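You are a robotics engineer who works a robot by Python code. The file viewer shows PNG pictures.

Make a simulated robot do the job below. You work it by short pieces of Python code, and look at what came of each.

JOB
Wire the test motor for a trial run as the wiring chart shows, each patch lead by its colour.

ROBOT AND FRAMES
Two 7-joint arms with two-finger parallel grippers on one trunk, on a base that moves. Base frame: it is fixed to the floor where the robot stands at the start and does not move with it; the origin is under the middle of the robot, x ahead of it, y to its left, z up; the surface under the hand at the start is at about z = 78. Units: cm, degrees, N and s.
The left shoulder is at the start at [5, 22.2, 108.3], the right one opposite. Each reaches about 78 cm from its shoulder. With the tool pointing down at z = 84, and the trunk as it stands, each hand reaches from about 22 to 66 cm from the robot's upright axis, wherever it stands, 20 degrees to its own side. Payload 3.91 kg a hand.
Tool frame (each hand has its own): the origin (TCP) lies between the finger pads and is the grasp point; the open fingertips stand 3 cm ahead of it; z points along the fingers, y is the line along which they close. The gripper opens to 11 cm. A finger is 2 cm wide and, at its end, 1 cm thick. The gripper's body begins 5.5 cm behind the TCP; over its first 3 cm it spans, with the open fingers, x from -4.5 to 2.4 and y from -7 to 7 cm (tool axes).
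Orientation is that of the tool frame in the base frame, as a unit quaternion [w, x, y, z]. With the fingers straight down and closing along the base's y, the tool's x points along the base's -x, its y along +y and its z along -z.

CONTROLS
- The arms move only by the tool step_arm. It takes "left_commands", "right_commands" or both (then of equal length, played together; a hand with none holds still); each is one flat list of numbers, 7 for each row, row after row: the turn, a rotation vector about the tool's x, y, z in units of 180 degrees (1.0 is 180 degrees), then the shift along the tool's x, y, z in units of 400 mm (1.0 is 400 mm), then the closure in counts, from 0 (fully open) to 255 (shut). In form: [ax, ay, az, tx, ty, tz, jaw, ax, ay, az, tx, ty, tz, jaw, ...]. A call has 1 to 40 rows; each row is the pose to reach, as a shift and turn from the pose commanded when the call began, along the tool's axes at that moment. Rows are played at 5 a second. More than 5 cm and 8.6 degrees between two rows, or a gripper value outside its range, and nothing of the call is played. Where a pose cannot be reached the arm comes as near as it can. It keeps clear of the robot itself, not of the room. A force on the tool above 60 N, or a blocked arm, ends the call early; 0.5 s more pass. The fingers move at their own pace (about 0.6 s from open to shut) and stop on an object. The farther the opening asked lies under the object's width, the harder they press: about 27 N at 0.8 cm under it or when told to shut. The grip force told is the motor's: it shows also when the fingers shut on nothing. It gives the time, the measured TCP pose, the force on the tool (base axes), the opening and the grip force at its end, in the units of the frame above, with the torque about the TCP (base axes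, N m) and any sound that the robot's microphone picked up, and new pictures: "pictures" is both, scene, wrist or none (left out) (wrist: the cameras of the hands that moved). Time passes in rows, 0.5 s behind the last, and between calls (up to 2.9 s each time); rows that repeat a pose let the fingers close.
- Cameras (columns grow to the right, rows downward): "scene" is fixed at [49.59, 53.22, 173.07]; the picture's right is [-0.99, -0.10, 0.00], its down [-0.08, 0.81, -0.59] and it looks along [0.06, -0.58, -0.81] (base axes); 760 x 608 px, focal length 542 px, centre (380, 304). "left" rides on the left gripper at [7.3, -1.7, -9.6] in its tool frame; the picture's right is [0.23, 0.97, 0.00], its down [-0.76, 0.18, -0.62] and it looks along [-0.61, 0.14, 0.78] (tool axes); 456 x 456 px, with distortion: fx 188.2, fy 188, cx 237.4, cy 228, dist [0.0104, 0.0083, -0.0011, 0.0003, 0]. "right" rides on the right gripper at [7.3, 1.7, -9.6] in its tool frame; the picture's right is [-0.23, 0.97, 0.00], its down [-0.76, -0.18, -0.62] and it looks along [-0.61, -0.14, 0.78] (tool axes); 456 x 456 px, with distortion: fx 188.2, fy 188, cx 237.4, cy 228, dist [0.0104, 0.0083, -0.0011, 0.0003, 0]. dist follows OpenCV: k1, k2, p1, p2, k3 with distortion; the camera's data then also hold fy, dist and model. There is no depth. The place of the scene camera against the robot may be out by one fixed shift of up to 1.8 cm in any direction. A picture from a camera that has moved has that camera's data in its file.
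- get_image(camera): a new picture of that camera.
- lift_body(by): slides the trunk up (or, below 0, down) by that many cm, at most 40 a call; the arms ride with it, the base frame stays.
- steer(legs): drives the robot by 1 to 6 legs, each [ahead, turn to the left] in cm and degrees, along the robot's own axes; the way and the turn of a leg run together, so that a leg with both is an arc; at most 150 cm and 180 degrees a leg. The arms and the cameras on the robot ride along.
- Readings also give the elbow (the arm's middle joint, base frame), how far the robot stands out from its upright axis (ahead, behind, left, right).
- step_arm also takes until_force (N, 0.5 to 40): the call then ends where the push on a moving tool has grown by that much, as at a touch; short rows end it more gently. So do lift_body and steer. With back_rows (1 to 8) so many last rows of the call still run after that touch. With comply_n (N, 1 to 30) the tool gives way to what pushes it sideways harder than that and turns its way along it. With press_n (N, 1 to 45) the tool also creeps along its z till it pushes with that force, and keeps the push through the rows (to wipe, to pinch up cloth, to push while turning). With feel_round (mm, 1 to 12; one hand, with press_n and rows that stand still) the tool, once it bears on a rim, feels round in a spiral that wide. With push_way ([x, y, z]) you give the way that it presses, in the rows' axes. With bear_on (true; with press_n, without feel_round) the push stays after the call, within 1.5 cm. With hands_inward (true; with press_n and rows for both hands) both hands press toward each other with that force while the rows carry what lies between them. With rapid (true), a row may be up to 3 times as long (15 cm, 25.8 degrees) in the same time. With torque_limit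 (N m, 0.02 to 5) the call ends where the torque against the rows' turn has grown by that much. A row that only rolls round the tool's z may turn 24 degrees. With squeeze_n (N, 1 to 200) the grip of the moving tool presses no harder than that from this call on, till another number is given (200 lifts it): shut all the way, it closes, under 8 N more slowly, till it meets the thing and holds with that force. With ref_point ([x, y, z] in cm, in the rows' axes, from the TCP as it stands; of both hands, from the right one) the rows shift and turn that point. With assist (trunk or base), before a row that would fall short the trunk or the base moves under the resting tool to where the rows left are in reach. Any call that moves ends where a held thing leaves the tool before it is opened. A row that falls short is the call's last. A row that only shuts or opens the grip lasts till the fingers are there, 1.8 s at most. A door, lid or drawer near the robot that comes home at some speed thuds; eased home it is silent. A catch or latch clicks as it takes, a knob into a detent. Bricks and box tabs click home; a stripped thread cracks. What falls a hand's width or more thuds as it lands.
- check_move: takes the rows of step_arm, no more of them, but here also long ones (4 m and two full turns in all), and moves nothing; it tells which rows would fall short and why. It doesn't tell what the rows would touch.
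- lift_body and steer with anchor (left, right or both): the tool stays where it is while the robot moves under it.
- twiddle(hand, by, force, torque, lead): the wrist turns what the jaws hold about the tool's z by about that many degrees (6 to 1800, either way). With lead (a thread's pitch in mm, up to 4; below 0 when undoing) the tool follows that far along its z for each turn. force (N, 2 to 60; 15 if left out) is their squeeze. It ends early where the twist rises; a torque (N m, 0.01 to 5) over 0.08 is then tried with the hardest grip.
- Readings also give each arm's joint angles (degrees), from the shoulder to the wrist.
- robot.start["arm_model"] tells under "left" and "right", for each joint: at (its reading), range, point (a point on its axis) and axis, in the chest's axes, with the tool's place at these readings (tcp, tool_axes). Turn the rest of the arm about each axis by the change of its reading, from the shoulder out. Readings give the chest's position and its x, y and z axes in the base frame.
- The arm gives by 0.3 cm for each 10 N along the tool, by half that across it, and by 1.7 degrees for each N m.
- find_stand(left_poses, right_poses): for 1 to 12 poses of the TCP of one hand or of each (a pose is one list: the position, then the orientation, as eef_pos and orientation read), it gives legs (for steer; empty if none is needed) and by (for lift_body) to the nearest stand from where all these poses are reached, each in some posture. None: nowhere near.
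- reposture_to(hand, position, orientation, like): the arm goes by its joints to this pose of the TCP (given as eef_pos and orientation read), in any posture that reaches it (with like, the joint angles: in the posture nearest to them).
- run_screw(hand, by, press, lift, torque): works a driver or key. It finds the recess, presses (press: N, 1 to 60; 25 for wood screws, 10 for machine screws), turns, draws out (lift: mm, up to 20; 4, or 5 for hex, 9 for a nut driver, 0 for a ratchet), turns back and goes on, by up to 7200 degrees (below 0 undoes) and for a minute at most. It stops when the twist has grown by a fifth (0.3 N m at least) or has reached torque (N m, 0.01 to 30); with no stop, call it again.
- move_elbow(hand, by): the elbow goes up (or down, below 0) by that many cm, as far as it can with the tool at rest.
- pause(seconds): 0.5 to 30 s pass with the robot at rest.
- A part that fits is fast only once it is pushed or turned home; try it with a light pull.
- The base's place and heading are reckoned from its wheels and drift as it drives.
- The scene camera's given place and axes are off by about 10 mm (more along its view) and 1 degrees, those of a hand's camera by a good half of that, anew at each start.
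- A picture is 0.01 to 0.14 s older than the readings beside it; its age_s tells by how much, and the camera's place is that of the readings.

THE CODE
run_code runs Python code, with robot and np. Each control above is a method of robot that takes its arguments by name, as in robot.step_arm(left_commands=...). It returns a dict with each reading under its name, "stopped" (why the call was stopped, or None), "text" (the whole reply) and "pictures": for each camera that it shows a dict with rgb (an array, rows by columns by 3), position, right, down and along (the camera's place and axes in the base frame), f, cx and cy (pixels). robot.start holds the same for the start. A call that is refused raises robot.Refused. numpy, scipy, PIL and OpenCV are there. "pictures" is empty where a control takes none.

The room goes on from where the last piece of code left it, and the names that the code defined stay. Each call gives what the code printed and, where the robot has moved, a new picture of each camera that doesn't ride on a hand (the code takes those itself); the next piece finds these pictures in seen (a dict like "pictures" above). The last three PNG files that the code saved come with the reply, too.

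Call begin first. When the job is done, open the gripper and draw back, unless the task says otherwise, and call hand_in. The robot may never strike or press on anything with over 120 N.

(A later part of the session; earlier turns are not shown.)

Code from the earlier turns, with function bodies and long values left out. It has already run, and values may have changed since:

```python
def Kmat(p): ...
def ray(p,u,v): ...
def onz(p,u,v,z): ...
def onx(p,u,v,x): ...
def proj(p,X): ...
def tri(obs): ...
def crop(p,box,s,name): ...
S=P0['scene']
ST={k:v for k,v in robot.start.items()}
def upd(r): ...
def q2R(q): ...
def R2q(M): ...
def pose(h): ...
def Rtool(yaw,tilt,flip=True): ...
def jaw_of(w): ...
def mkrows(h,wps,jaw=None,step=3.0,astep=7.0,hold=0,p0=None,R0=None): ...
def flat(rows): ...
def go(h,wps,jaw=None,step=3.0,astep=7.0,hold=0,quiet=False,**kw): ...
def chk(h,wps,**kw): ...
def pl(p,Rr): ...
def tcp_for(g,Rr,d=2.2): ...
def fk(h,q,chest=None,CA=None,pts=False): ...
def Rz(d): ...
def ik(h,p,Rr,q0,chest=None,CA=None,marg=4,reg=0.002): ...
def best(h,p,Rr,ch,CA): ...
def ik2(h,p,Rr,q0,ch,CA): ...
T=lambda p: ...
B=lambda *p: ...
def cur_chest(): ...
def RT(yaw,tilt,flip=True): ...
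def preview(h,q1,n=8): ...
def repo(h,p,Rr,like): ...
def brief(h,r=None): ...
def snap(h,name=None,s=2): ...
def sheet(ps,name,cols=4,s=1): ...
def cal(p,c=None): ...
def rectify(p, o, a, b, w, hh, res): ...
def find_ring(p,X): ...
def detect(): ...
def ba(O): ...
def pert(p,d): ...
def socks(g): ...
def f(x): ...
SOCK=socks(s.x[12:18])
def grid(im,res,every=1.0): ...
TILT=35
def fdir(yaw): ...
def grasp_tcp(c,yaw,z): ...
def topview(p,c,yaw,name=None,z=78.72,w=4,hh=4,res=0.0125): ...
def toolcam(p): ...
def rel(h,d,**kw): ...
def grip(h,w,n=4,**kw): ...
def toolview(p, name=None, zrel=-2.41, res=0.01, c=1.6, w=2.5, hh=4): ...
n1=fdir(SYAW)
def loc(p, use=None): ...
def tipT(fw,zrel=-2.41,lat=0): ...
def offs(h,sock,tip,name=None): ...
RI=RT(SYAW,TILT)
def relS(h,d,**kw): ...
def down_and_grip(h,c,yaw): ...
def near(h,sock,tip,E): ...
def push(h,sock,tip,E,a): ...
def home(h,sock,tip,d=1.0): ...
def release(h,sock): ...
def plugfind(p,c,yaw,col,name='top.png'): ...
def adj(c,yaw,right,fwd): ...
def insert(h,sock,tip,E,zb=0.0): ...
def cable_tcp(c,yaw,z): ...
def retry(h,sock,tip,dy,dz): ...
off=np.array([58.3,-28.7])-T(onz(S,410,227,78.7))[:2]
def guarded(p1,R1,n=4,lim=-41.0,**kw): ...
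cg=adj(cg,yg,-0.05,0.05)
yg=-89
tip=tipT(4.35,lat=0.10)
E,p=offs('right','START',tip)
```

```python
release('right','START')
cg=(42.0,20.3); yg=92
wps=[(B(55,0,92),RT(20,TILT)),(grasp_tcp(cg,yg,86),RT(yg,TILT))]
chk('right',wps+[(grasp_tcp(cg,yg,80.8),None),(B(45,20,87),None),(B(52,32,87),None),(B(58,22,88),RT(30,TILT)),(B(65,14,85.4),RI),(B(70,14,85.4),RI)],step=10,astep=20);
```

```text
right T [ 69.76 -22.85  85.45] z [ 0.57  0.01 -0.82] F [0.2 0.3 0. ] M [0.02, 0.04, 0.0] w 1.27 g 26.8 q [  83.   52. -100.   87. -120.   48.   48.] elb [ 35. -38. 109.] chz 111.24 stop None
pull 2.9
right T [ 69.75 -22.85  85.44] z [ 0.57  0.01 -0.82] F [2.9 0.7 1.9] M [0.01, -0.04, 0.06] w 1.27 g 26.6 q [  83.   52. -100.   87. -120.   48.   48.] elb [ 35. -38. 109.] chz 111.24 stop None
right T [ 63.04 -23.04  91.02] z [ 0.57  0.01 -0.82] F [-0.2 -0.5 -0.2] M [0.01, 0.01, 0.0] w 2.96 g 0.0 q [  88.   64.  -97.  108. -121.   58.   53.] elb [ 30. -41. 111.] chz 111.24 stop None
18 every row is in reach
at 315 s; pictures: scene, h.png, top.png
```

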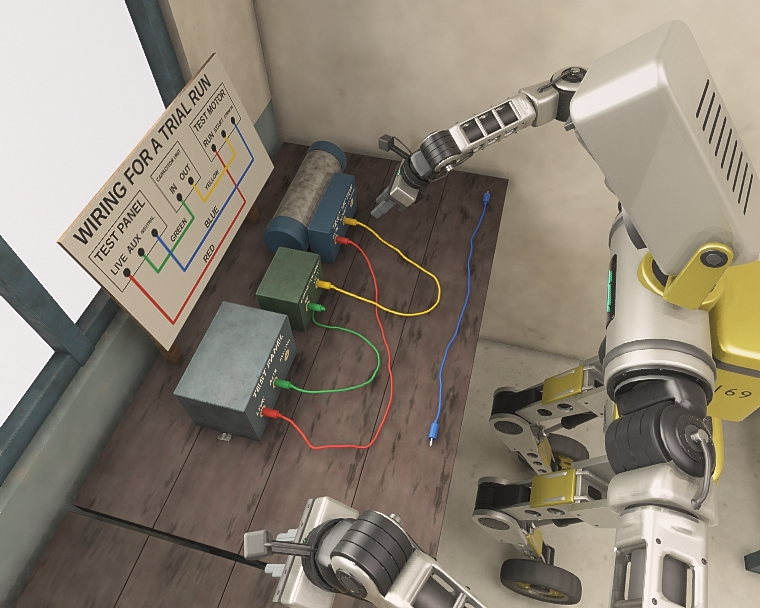

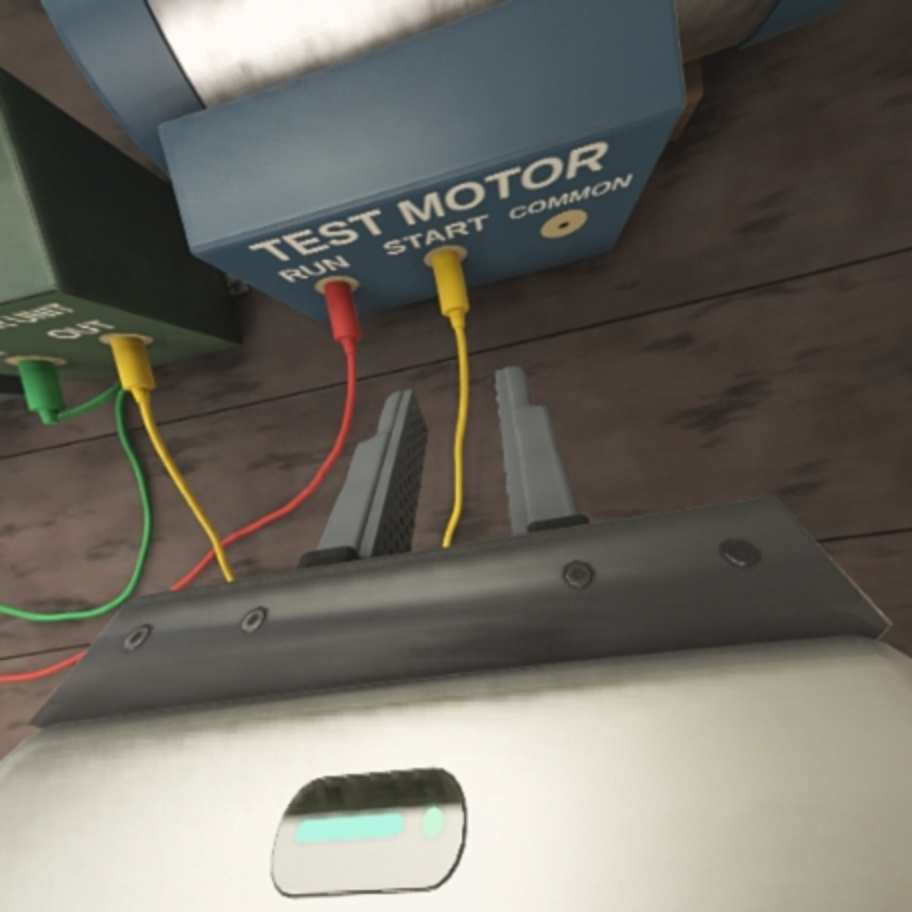

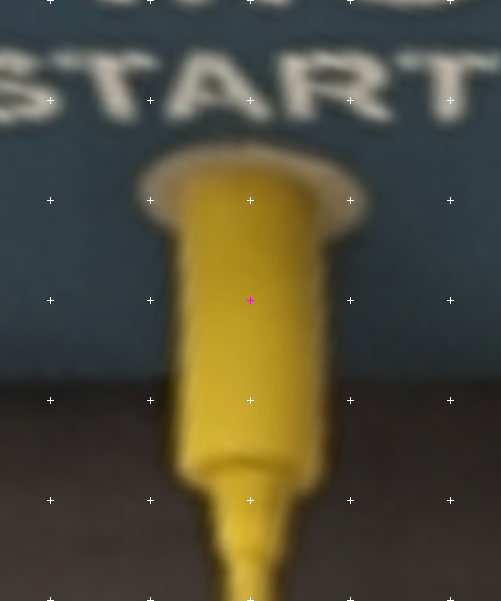

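```python
go('right',[(B(62,-10,92),RT(0,TILT))],jaw=jaw_of(3.4),quiet=True)
go('right',wps,hold=2)
p=snap('right','h.png'); topview(cal(p),cg,yg,'top.png');
```

```text
right T [42.01 18.99 86.07] z [-0.01  0.57 -0.82] F [0.  0.  0.3] M [0.02, 0.02, 0.01] w 3.36 g 0.0 q [  86.   12. -105.  110. -106.   42.   11.] elb [ 45. -20. 109.] chz 111.24 stop None
["right joints allow a turn about the tool's z of: [200.0, -270.0]"]
at 320 s; pictures: scene, h.png, top.png
```

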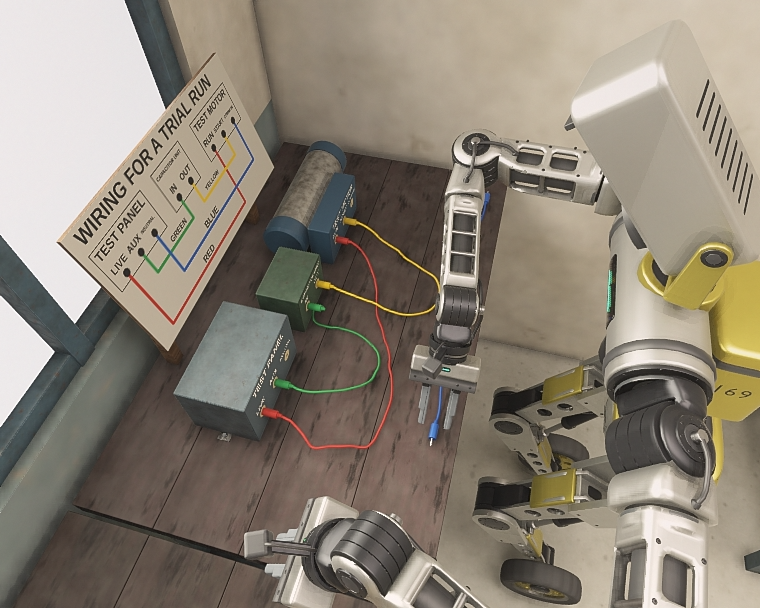

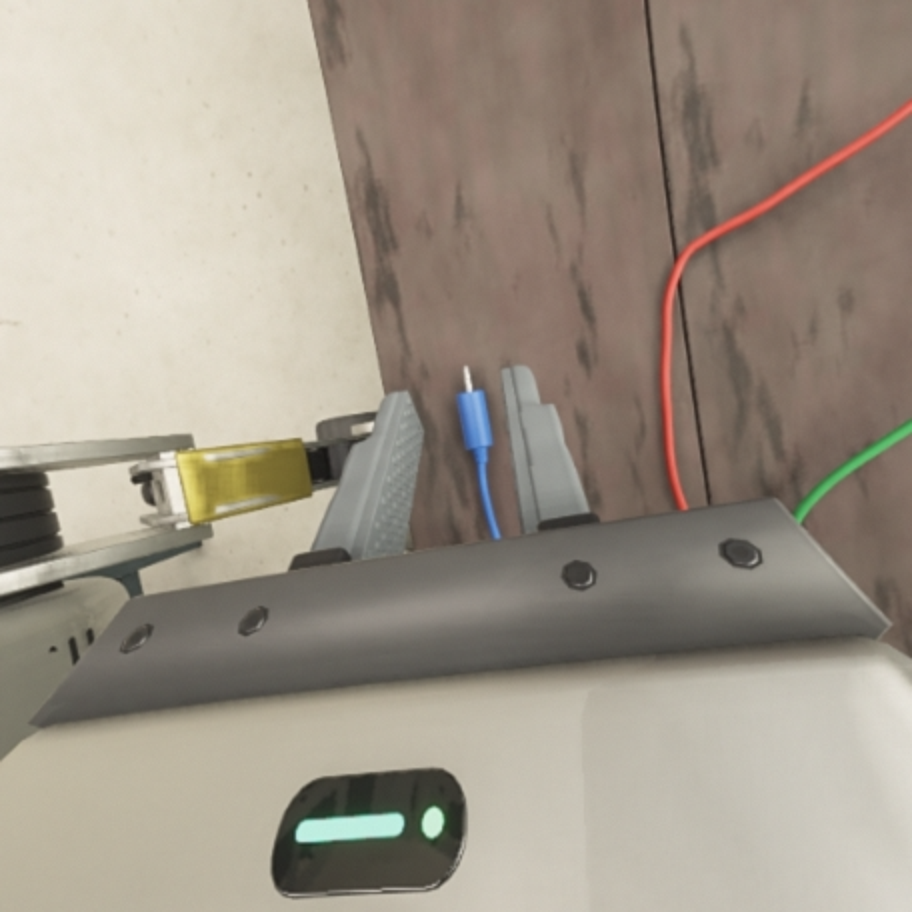

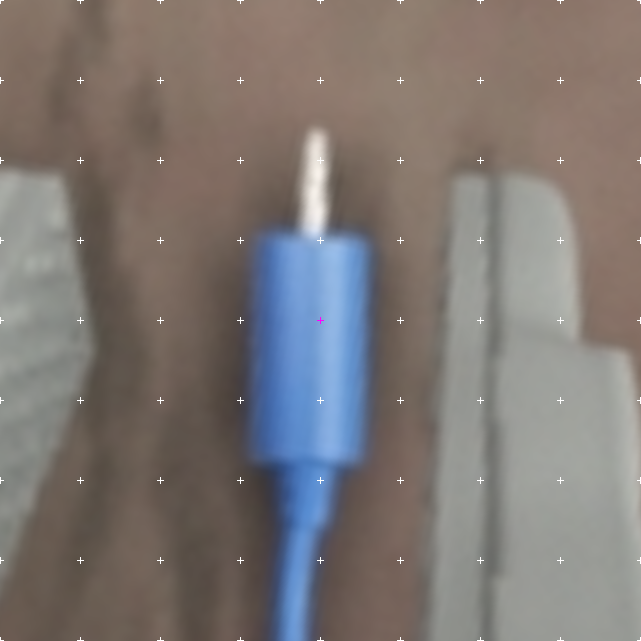

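```python
cg=adj(cg,yg,-0.2,-0.52); yg=90.3
down_and_grip('right',cg,yg)
```

```text
right T [41.72 18.28 81.11] z [-0.    0.57 -0.82] F [ 0.6 -0.3  0. ] M [-0.01, 0.0, 0.02] w 3.36 g 0.1 q [  79.   12. -109.  107. -115.   39.   14.] elb [ 44. -20. 105.] chz 111.66 stop stopped in row 10 (right hand): the force on the tool changed by as much as was asked; the commanded pose now lies on the row's line, as far along as the tool got
right T [41.81 18.2  81.09] z [-0.    0.57 -0.82] F [ 0.3  0.1 -0.1] M [0.0, 0.03, -0.02] w 1.28 g 27.0 q [  79.   12. -109.  107. -115.   39.   14.] elb [ 44. -20. 106.] chz 111.67 stop None
right T [41.82 18.2  83.19] z [-0.    0.57 -0.82] F [-0.2 -1.1 -0.8] M [-0.01, -0.01, -0.05] w 1.28 g 27.2 q [  82.   13. -108.  109. -113.   40.   14.] elb [ 44. -20. 107.] chz 111.66 stop None
at 328 s; pictures: scene, h.png, top.png
```

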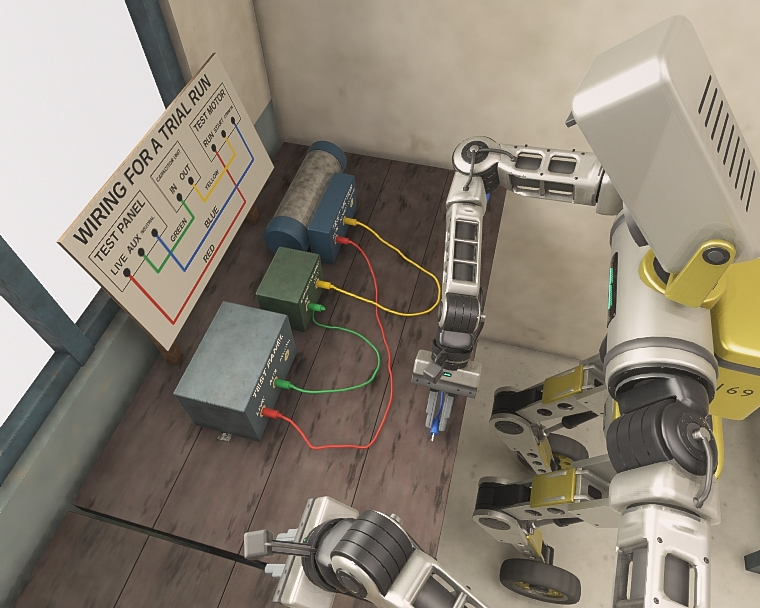

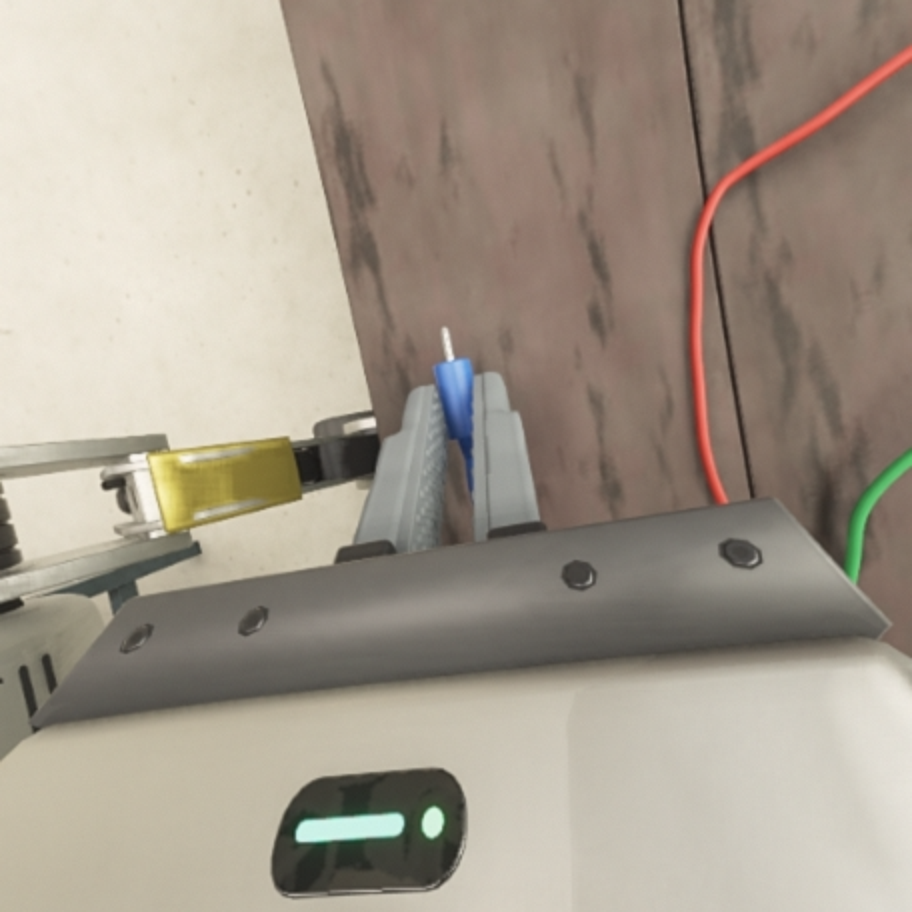

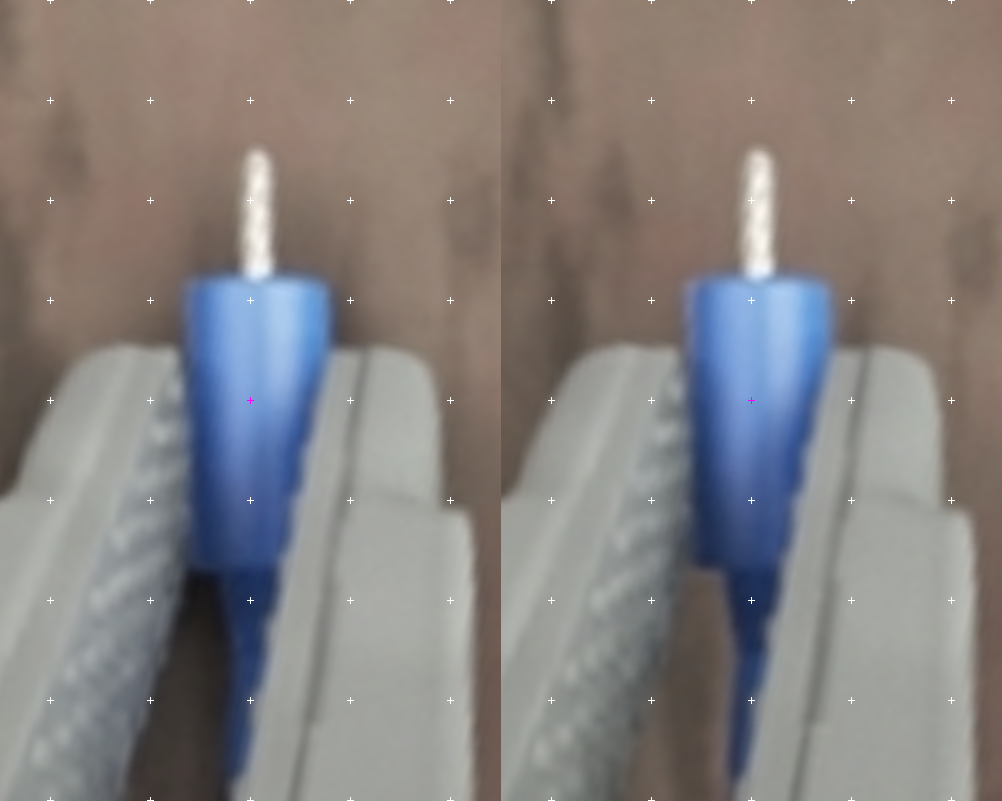

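```python
tip=tipT(4.51,lat=0.08)
wps=[(B(44,20,91),None),(B(54,28,93),RT(75,TILT))]
chk('right',wps+[(B(60,20,91),RT(25,TILT)),(B(63,14.1,88),RI),(B(65,14,85.4),RI),(B(70,14,85.4),RI)],step=5,astep=10)
go('right',wps,step=1.2,astep=5,hold=1)
```

```text
15 every row is in reach
right T [54.06 27.79 92.89] z [ 0.14  0.56 -0.82] F [ 0.4 -0.6 -0.3] M [0.0, 0.01, 0.0] w 1.28 g 27.2 q [ 89.  -6. -95.  76. -94.  50.   8.] elb [ 45. -11. 111.] chz 111.67 stop None
["right joints allow a turn about the tool's z of: [160.0, -180.0]"]
at 332 s; pictures: scene
```

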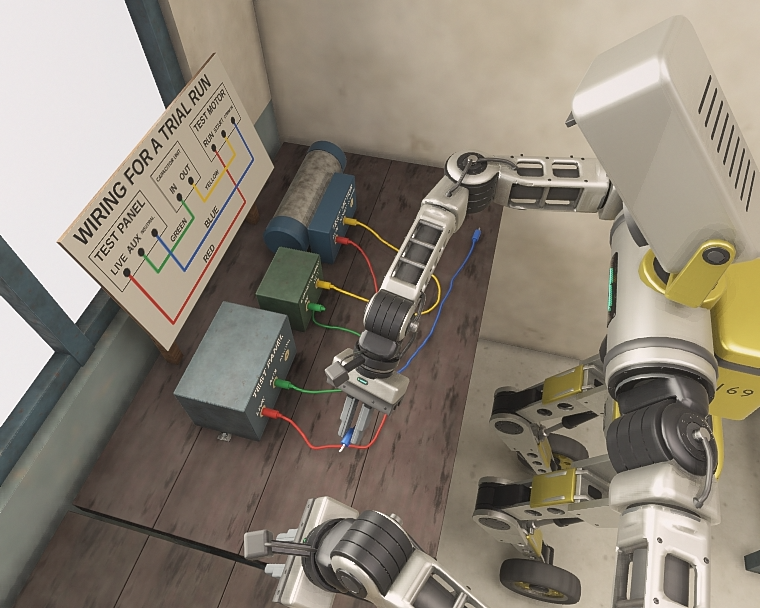

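```python
go('right',[(B(61,20,92),RT(25,TILT)),(B(63.5,14.1,89),RI)],step=1.0,astep=4,quiet=True)
go('right',[(SOCK['NEUTRAL']-3*n1-RI@tip+[0,0,0.08],RI)],step=0.8,hold=2)
E,p=offs('right','NEUTRAL',tip,'h.png')
toolview(p,'top.png',c=3);
```

```text
right T [64.78 14.32 85.51] z [ 0.57  0.01 -0.82] F [-0.1  0.6  0.4] M [0.0, 0.0, 0.01] w 1.28 g 26.6 q [  88.   -4. -109.   72. -123.   66.   89.] elb [ 45. -12. 111.] chz 112.04 stop None
["right joints allow a turn about the tool's z of: [110.0, -270.0]"]
tip-socket by camera [-3.03  0.25  0.14] by reading [-3.01  0.22  0.11] ['NEUTRAL']
at 338 s; pictures: scene, h.png, top.png
```

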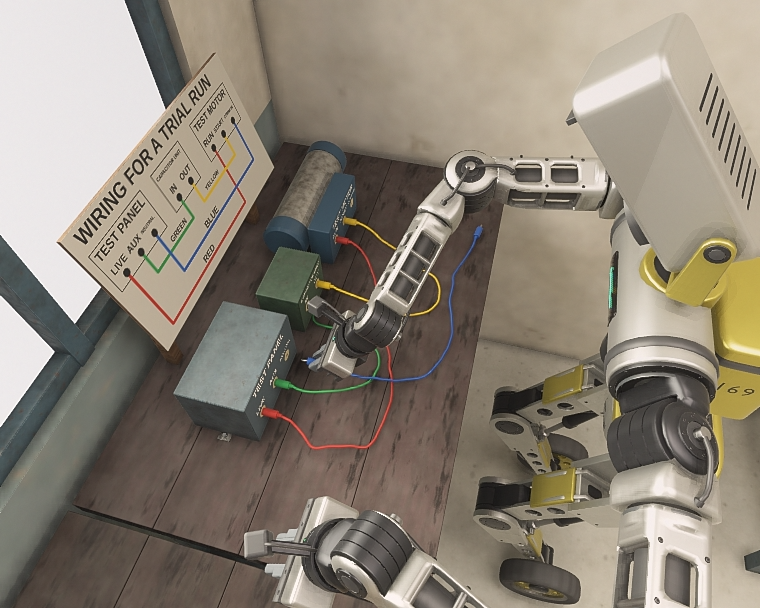

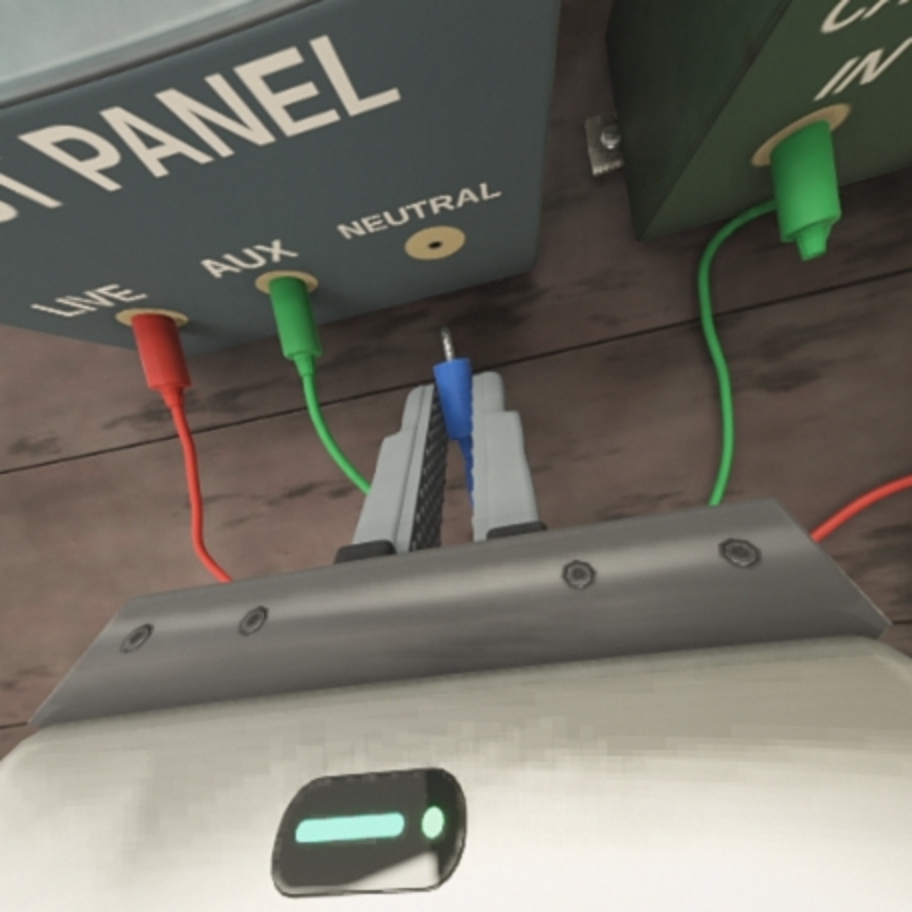

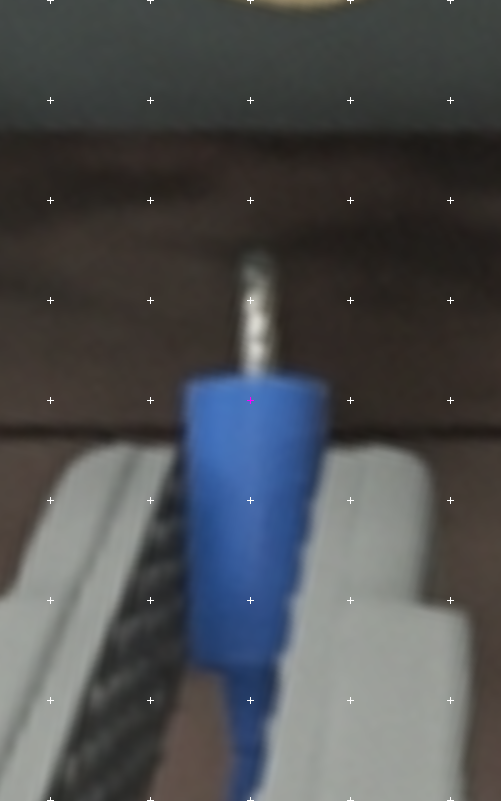

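```python
heard=insert('right','NEUTRAL',tip,E,0.10)
```

```text
tip-socket by camera [-0.82 -0.04  0.13] by reading [-1.03 -0.17  0.16] ['NEUTRAL']
right T [68.53 14.14 85.33] z [ 0.56  0.   -0.83] F [-0.3 -0.4  0.8] M [0.01, -0.01, -0.02] w 1.28 g 26.4 q [  86.   -6. -108.   60. -120.   62.   80.] elb [ 45. -10. 109.] chz 112.04 stop stopped in row 23 (right hand): the force on the tool changed by as much as was asked; the commanded pose now lies on the row's line, as far along as the tool got
tip-socket by camera [0.76 0.1  0.07] by reading [ 0.72  0.   -0.11] []
right T [68.99 14.16 85.49] z [ 0.56  0.01 -0.83] F [-9.4 -1.8 -0.8] M [-0.02, 0.24, -0.02] w 1.28 g 27.4 q [  86.   -7. -108.   57. -119.   62.   78.] elb [ 44. -10. 109.] chz 112.02 stop None
['heard: snap']
tip-socket by camera [1.33 0.05 0.11] by reading [1.17 0.02 0.04] []
at 349 s; pictures: scene, h.png, top.png
```

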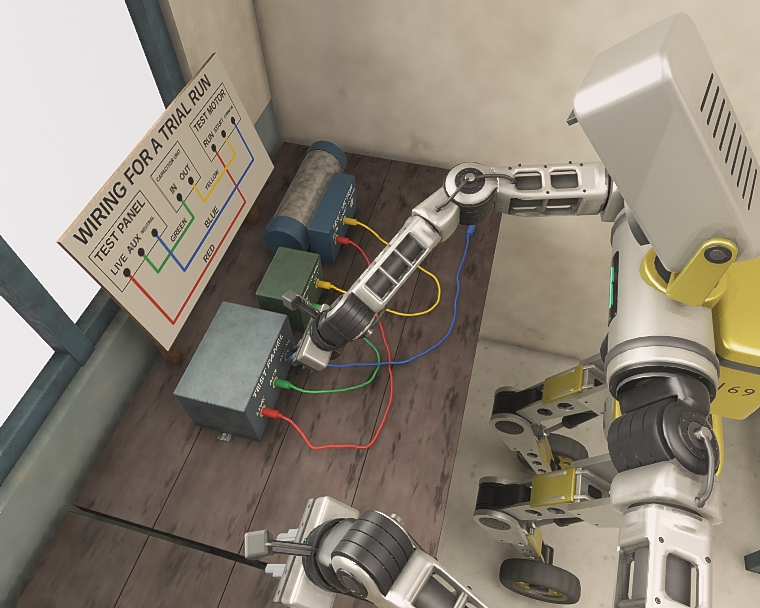

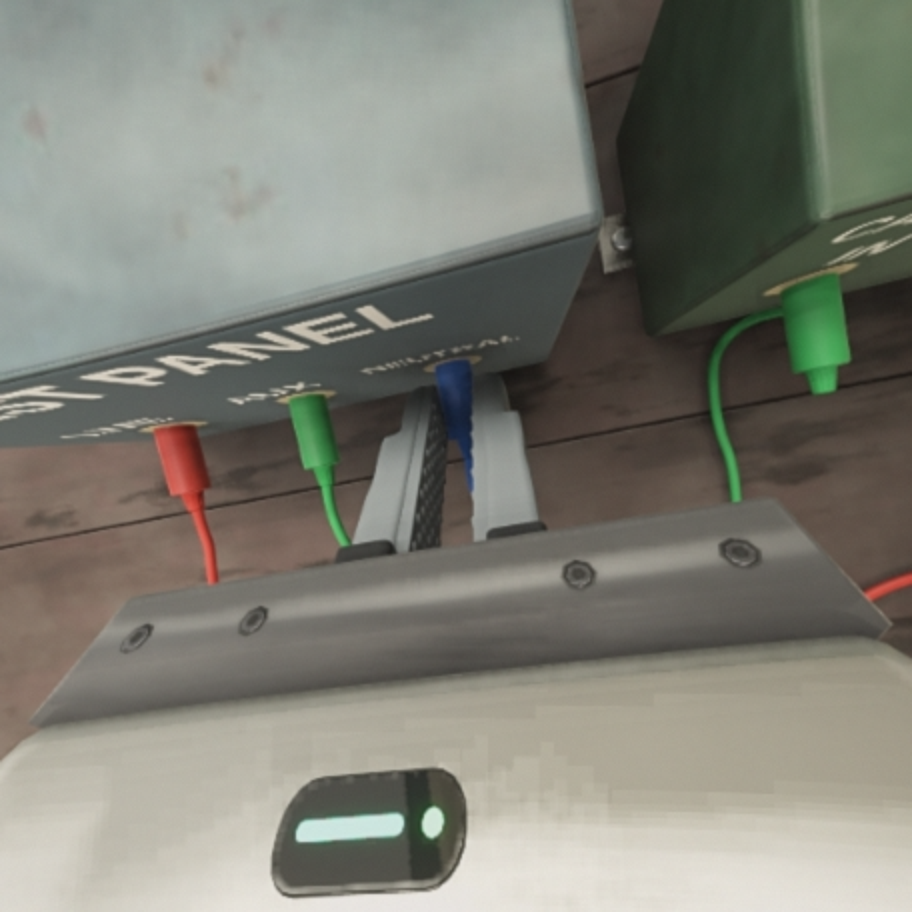

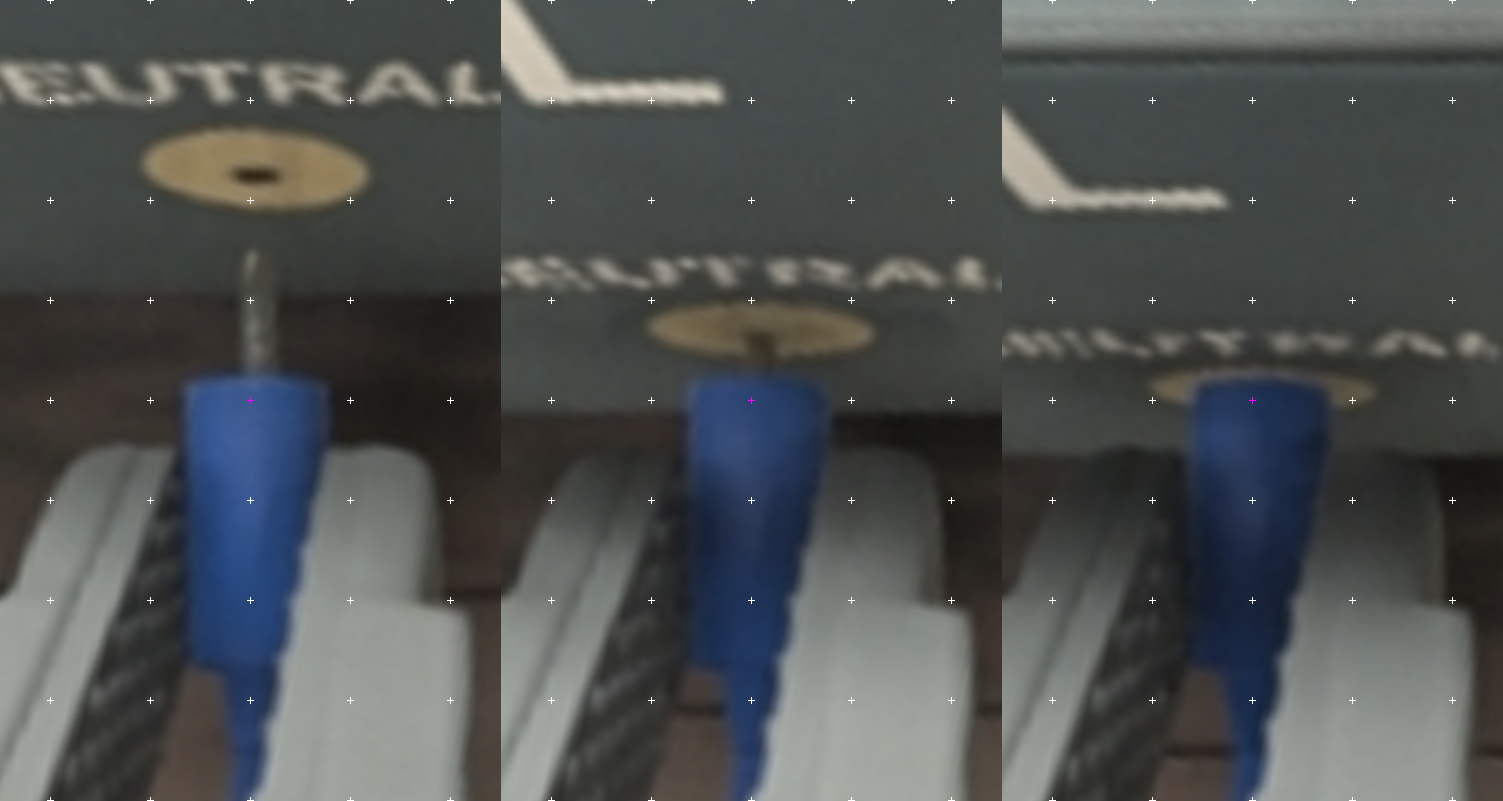

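```python
release('right','NEUTRAL')
go('right',[(B(56,-8,92),RT(-40,TILT))])
cg=T(onz(S,471,230,78.7))[:2]+off; yg=-92; print(cg)
chk('right',[(grasp_tcp(cg,yg,86),RT(yg,TILT)),(grasp_tcp(cg,yg,80.8),None)])
ch,CA=cur_chest()
for z in (86,81):
    print(ik2('right',grasp_tcp(cg,yg,z),RT(yg,TILT),np.array(ST['right_joint angles']),ch,CA))
```

```text
right T [68.96 14.15 85.45] z [ 0.57  0.01 -0.82] F [ 3.6  1.5 -3.5] M [0.05, 0.02, 0.05] w 1.28 g 26.4 q [  86.   -7. -108.   58. -120.   62.   79.] elb [ 45. -10. 109.] chz 112.1 stop None
pull 3.6
right T [68.96 14.15 85.45] z [ 0.57  0.01 -0.82] F [ 3.6  1.5 -3.5] M [0.05, 0.02, 0.05] w 1.28 g 26.4 q [  86.   -7. -108.   58. -120.   62.   79.] elb [ 45. -10. 109.] chz 112.1 stop None
right T [62.5  14.1  90.85] z [ 0.57  0.   -0.82] F [-0.7  0.6  0.5] M [0.04, 0.0, -0.02] w 2.98 g 0.0 q [  94.   -1. -105.   81. -120.   73.   90.] elb [ 45. -13. 113.] chz 112.1 stop None
right T [55.94 -8.07 92.02] z [ 0.44 -0.37 -0.82] F [-0.5 -0.1 -0.6] M [0.04, -0.02, 0.02] w 2.98 g 0.0 q [  98.   29. -108.  113. -118.   94.  126.] elb [ 42. -29. 115.] chz 112.16 stop None
["right joints allow a turn about the tool's z of: [60.0, -300.0]"]
[ 44.04 -31.64]
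11 every row is in reach
(array([ 114.88,   55.65, -143.82,  123.63, -110.45,   87.77,  159.92]), np.float64(0.016225551227742205), array([ 32.15, -39.31, 118.18]))
(array([ 100.41,   55.82, -136.97,  118.89, -117.75,   86.87,  161.88]), np.float64(0.013901318727889262), array([ 33.17, -39.26, 113.95]))
at 356 s; pictures: scene, h.png, top.png
```

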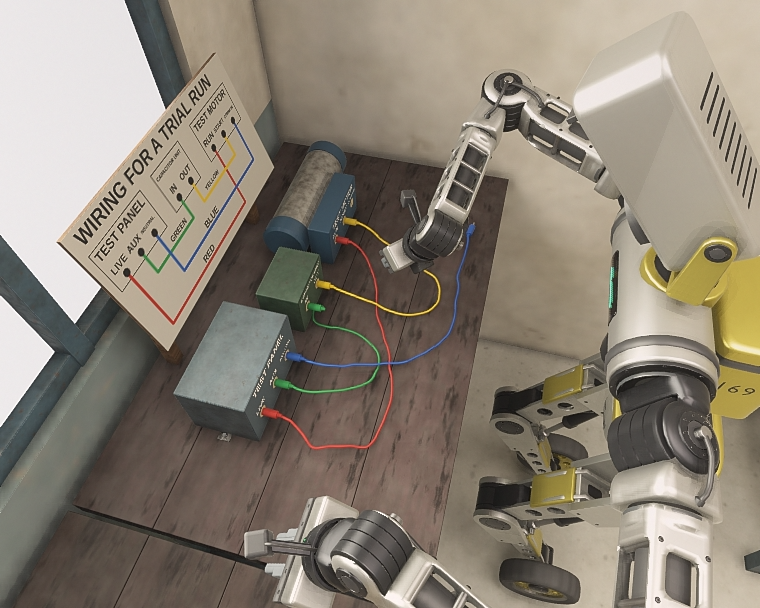

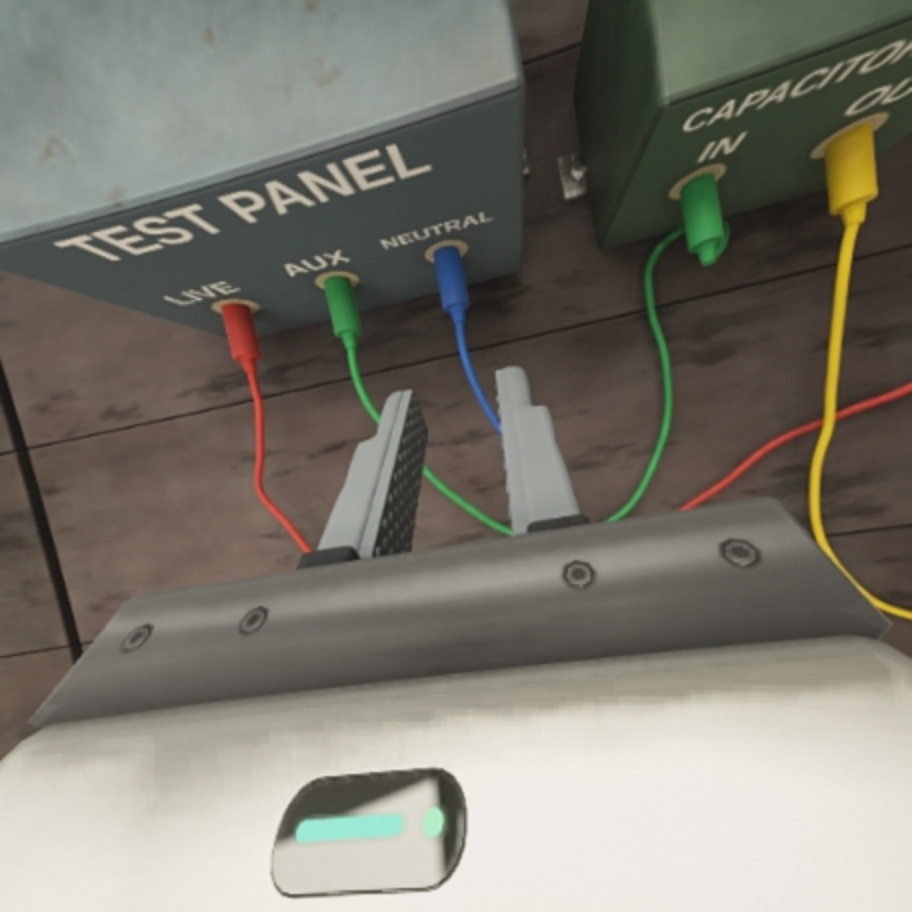

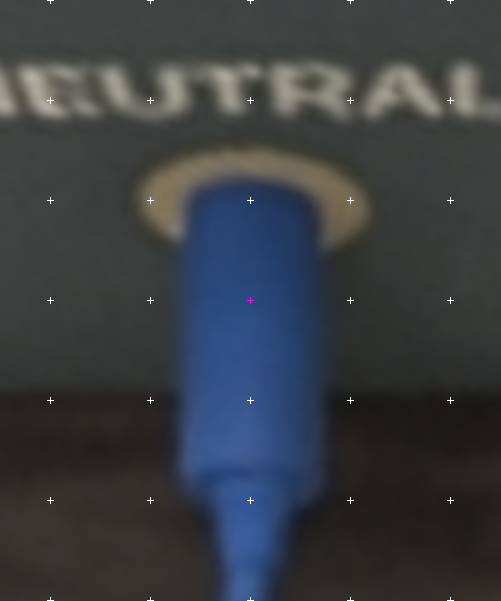

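```python
grip('right',3.4,1,quiet=True)
if guarded(grasp_tcp(cg,yg,86),RT(yg,TILT),n=6,lim=-41.5):
    cg,yg=plugfind(snap('right','h.png'),cg,yg,'blue')
```

```text
elbow [ 40.8 -30.9 114.7] 44.0 None
elbow [ 39.8 -33.1 113.9] 46.3 None
elbow [ 37.2 -35.4 113.7] 48.8 None
elbow [ 35.4 -38.  112.6] 51.2 None
elbow [ 32.7 -39.9 112.5] 53.1 None
elbow [ 29.8 -41.7 111.8] 55.1 None
right T [ 44.1  -30.11  86.01] z [-0.03 -0.57 -0.82] F [-1.4  0.3  0.7] M [0.02, 0.01, 0.06] w 3.39 g 0.1 q [  92.   65. -116.  123. -118.  102.  154.] elb [ 30. -42. 112.] chz 112.3 stop None
plug [ 44.3  -31.58] -96.0 area 3.5575000000000006
at 362 s; pictures: scene, h.png, top.png
```

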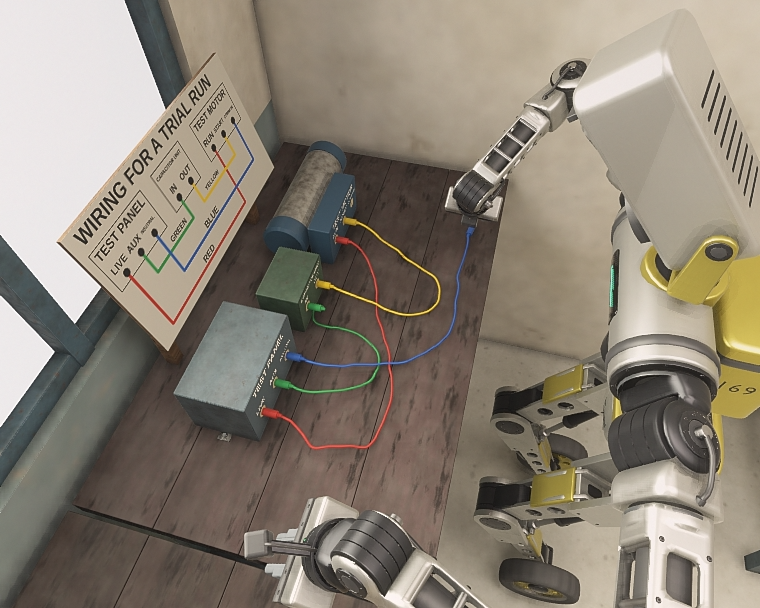

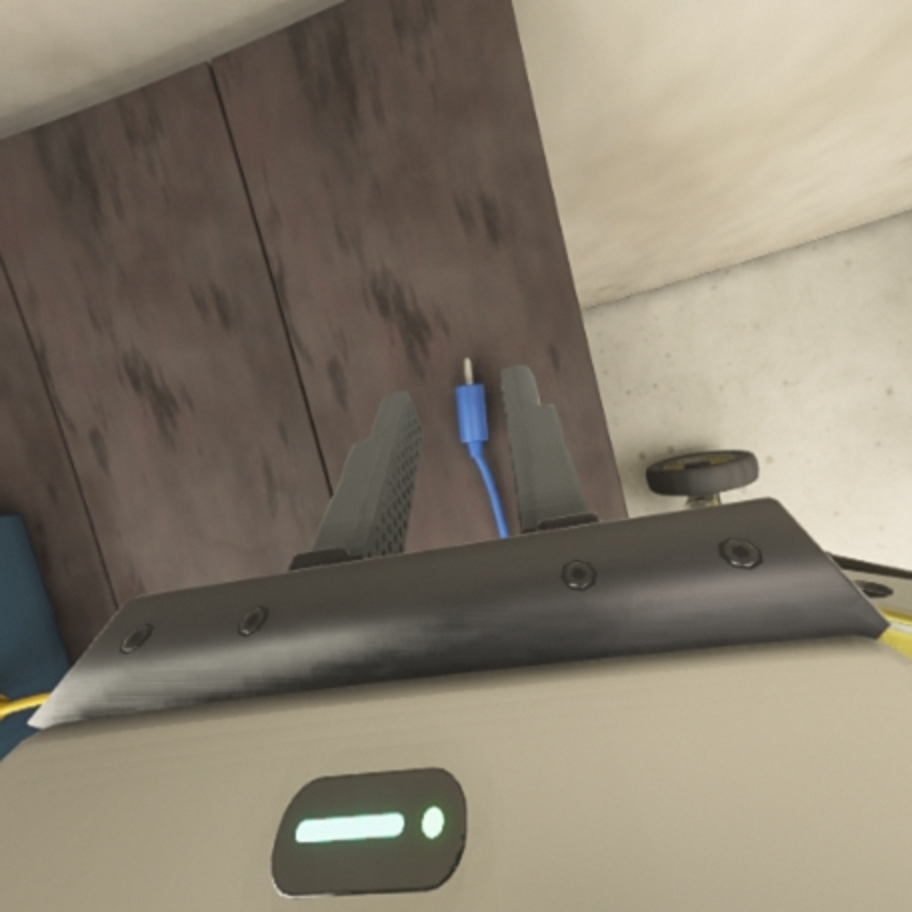

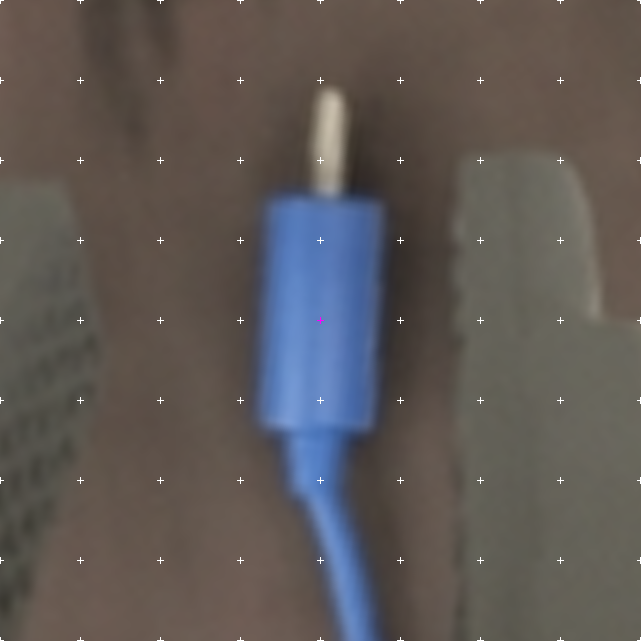

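```python
cg=adj(cg,yg,-0.05,-0.05); yg=-98
chk('right',[(grasp_tcp(cg,yg,84),RT(yg,TILT)),(grasp_tcp(cg,yg,80.6),None)])
if guarded(grasp_tcp(cg,yg,84),RT(yg,TILT),n=2,lim=-43):
    down_and_grip('right',cg,yg)
```

```text
3 every row is in reach
elbow [ 30.7 -41.3 111.7] 54.8 None
elbow [ 30.9 -40.9 111. ] 54.5 None
right T [ 44.55 -29.95  83.91] z [-0.08 -0.57 -0.82] F [ 0.2  0.2 -0.2] M [0.02, 0.02, -0.01] w 3.39 g 0.0 q [  88.   62. -115.  119. -117.  100.  159.] elb [ 31. -41. 111.] chz 112.3 stop None
right T [ 44.49 -30.14  81.07] z [-0.08 -0.57 -0.82] F [-0.6 -0.3  1.1] M [-0.04, 0.01, -0.01] w 3.39 g 0.1 q [  84.   60. -116.  116. -120.   96.  161.] elb [ 31. -40. 110.] chz 112.3 stop stopped in row 9 (right hand): the force on the tool changed by as much as was asked; the commanded pose now lies on the row's line, as far along as the tool got
right T [ 44.53 -29.94  81.21] z [-0.08 -0.57 -0.82] F [-0.6 -0.2 -0.3] M [0.0, 0.0, -0.03] w 1.22 g 27.2 q [  85.   60. -116.  116. -120.   97.  160.] elb [ 32. -40. 110.] chz 112.3 stop None
right T [ 44.5  -30.09  83.15] z [-0.08 -0.57 -0.82] F [ 0.1 -0.7  0.6] M [-0.03, -0.03, 0.0] w 1.22 g 27.4 q [  87.   62. -115.  118. -118.   99.  159.] elb [ 31. -41. 111.] chz 112.3 stop None
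at 371 s; pictures: scene, h.png, top.png
```

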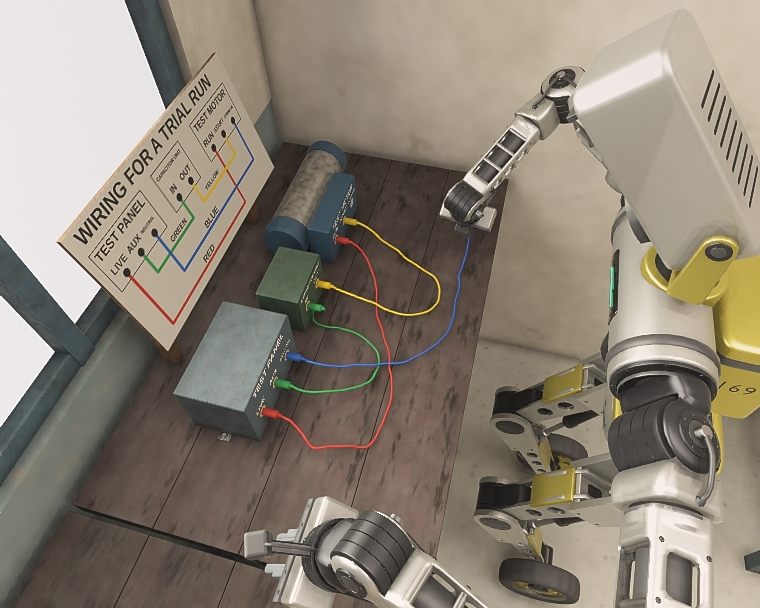

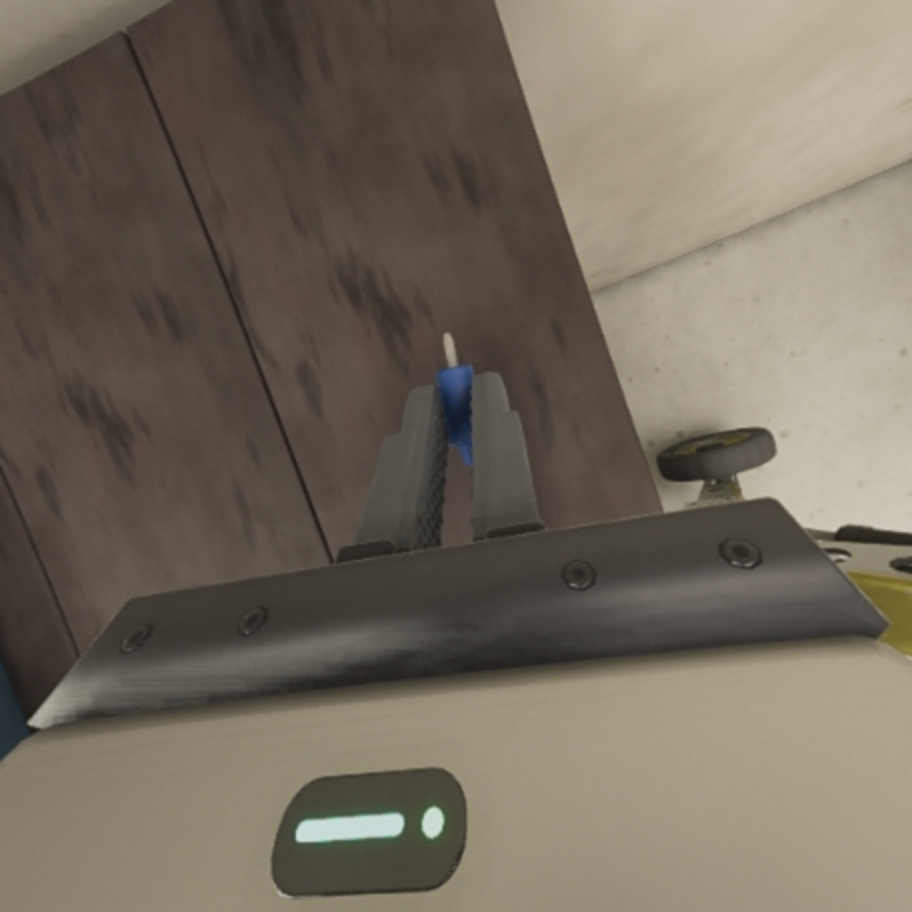

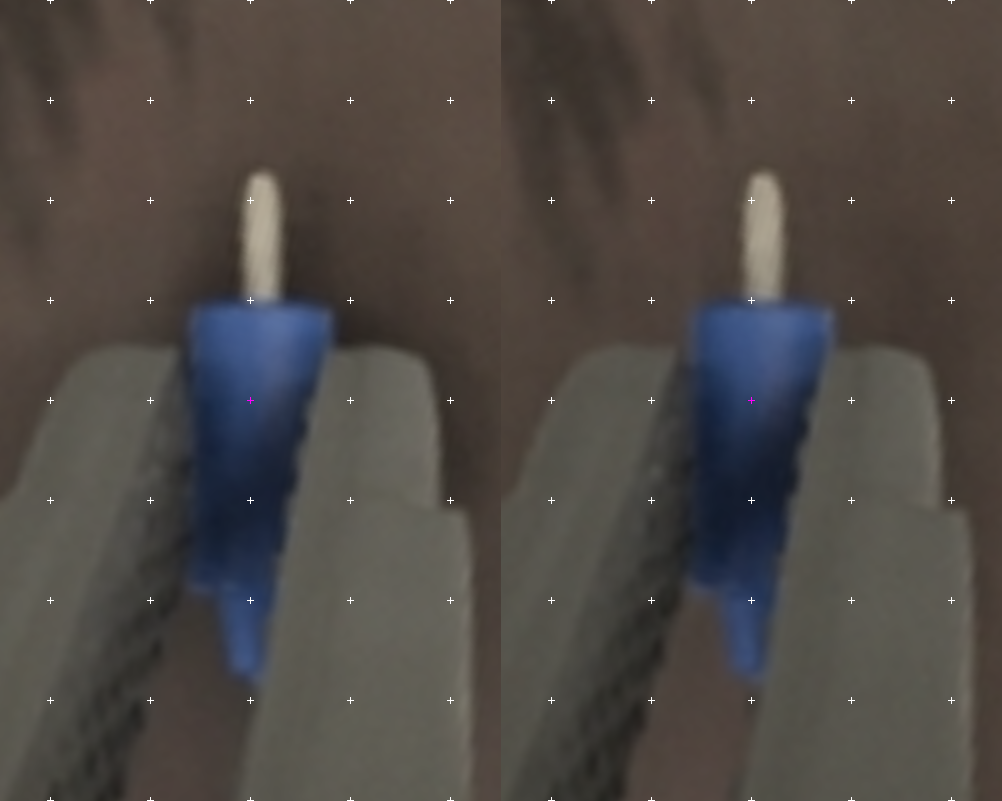

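```python
tip=tipT(4.28,lat=0.12)
ok=(guarded(B(50,-28,92),RT(-90,TILT),n=2,lim=-42.5,step=1.5,astep=5) and guarded(B(62,-28,92),RT(-55,TILT),n=2,lim=-42.5,step=1.2,astep=5)
    and guarded(SOCK['COMMON']-3*n1-RI@tip+[0,0,2],RI,n=4,lim=-42.5,step=1.2,astep=5))
print(ok)
snap('right','h.png');
```

```text
elbow [ 32.  -40.3 112. ] 53.8 None
elbow [ 33.1 -39.7 113.6] 52.9 None
right T [ 50.05 -27.95  91.99] z [ 0.   -0.58 -0.82] F [ 0.1 -0.6 -0.1] M [0.0, 0.0, -0.01] w 1.22 g 26.8 q [  96.   57. -107.  115. -111.  108.  146.] elb [ 33. -40. 114.] chz 112.3 stop None
elbow [ 34.  -38.8 114.1] 52.2 None
elbow [ 35.1 -38.  113.8] 51.6 None
right T [ 61.92 -28.02  91.94] z [ 0.32 -0.47 -0.82] F [ 0.3  0.6 -0.3] M [0.0, 0.04, 0.02] w 1.22 g 26.8 q [  96.   52. -107.  100. -123.   86.  106.] elb [ 35. -38. 114.] chz 112.3 stop None
elbow [ 33.6 -39.2 113.3] 52.8 None
elbow [ 31.8 -40.4 112.5] 53.9 None
elbow [ 31.  -41.2 112.2] 54.5 None
elbow [ 29.8 -41.3 111.8] 54.8 None
right T [ 65.13 -28.81  87.42] z [ 0.58  0.01 -0.82] F [0.5 0.3 0.3] M [0.0, 0.02, 0.0] w 1.22 g 27.0 q [  91.   64. -109.   96. -117.   44.   45.] elb [ 30. -41. 112.] chz 112.3 stop None
True
at 380 s; pictures: scene, h.png
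```

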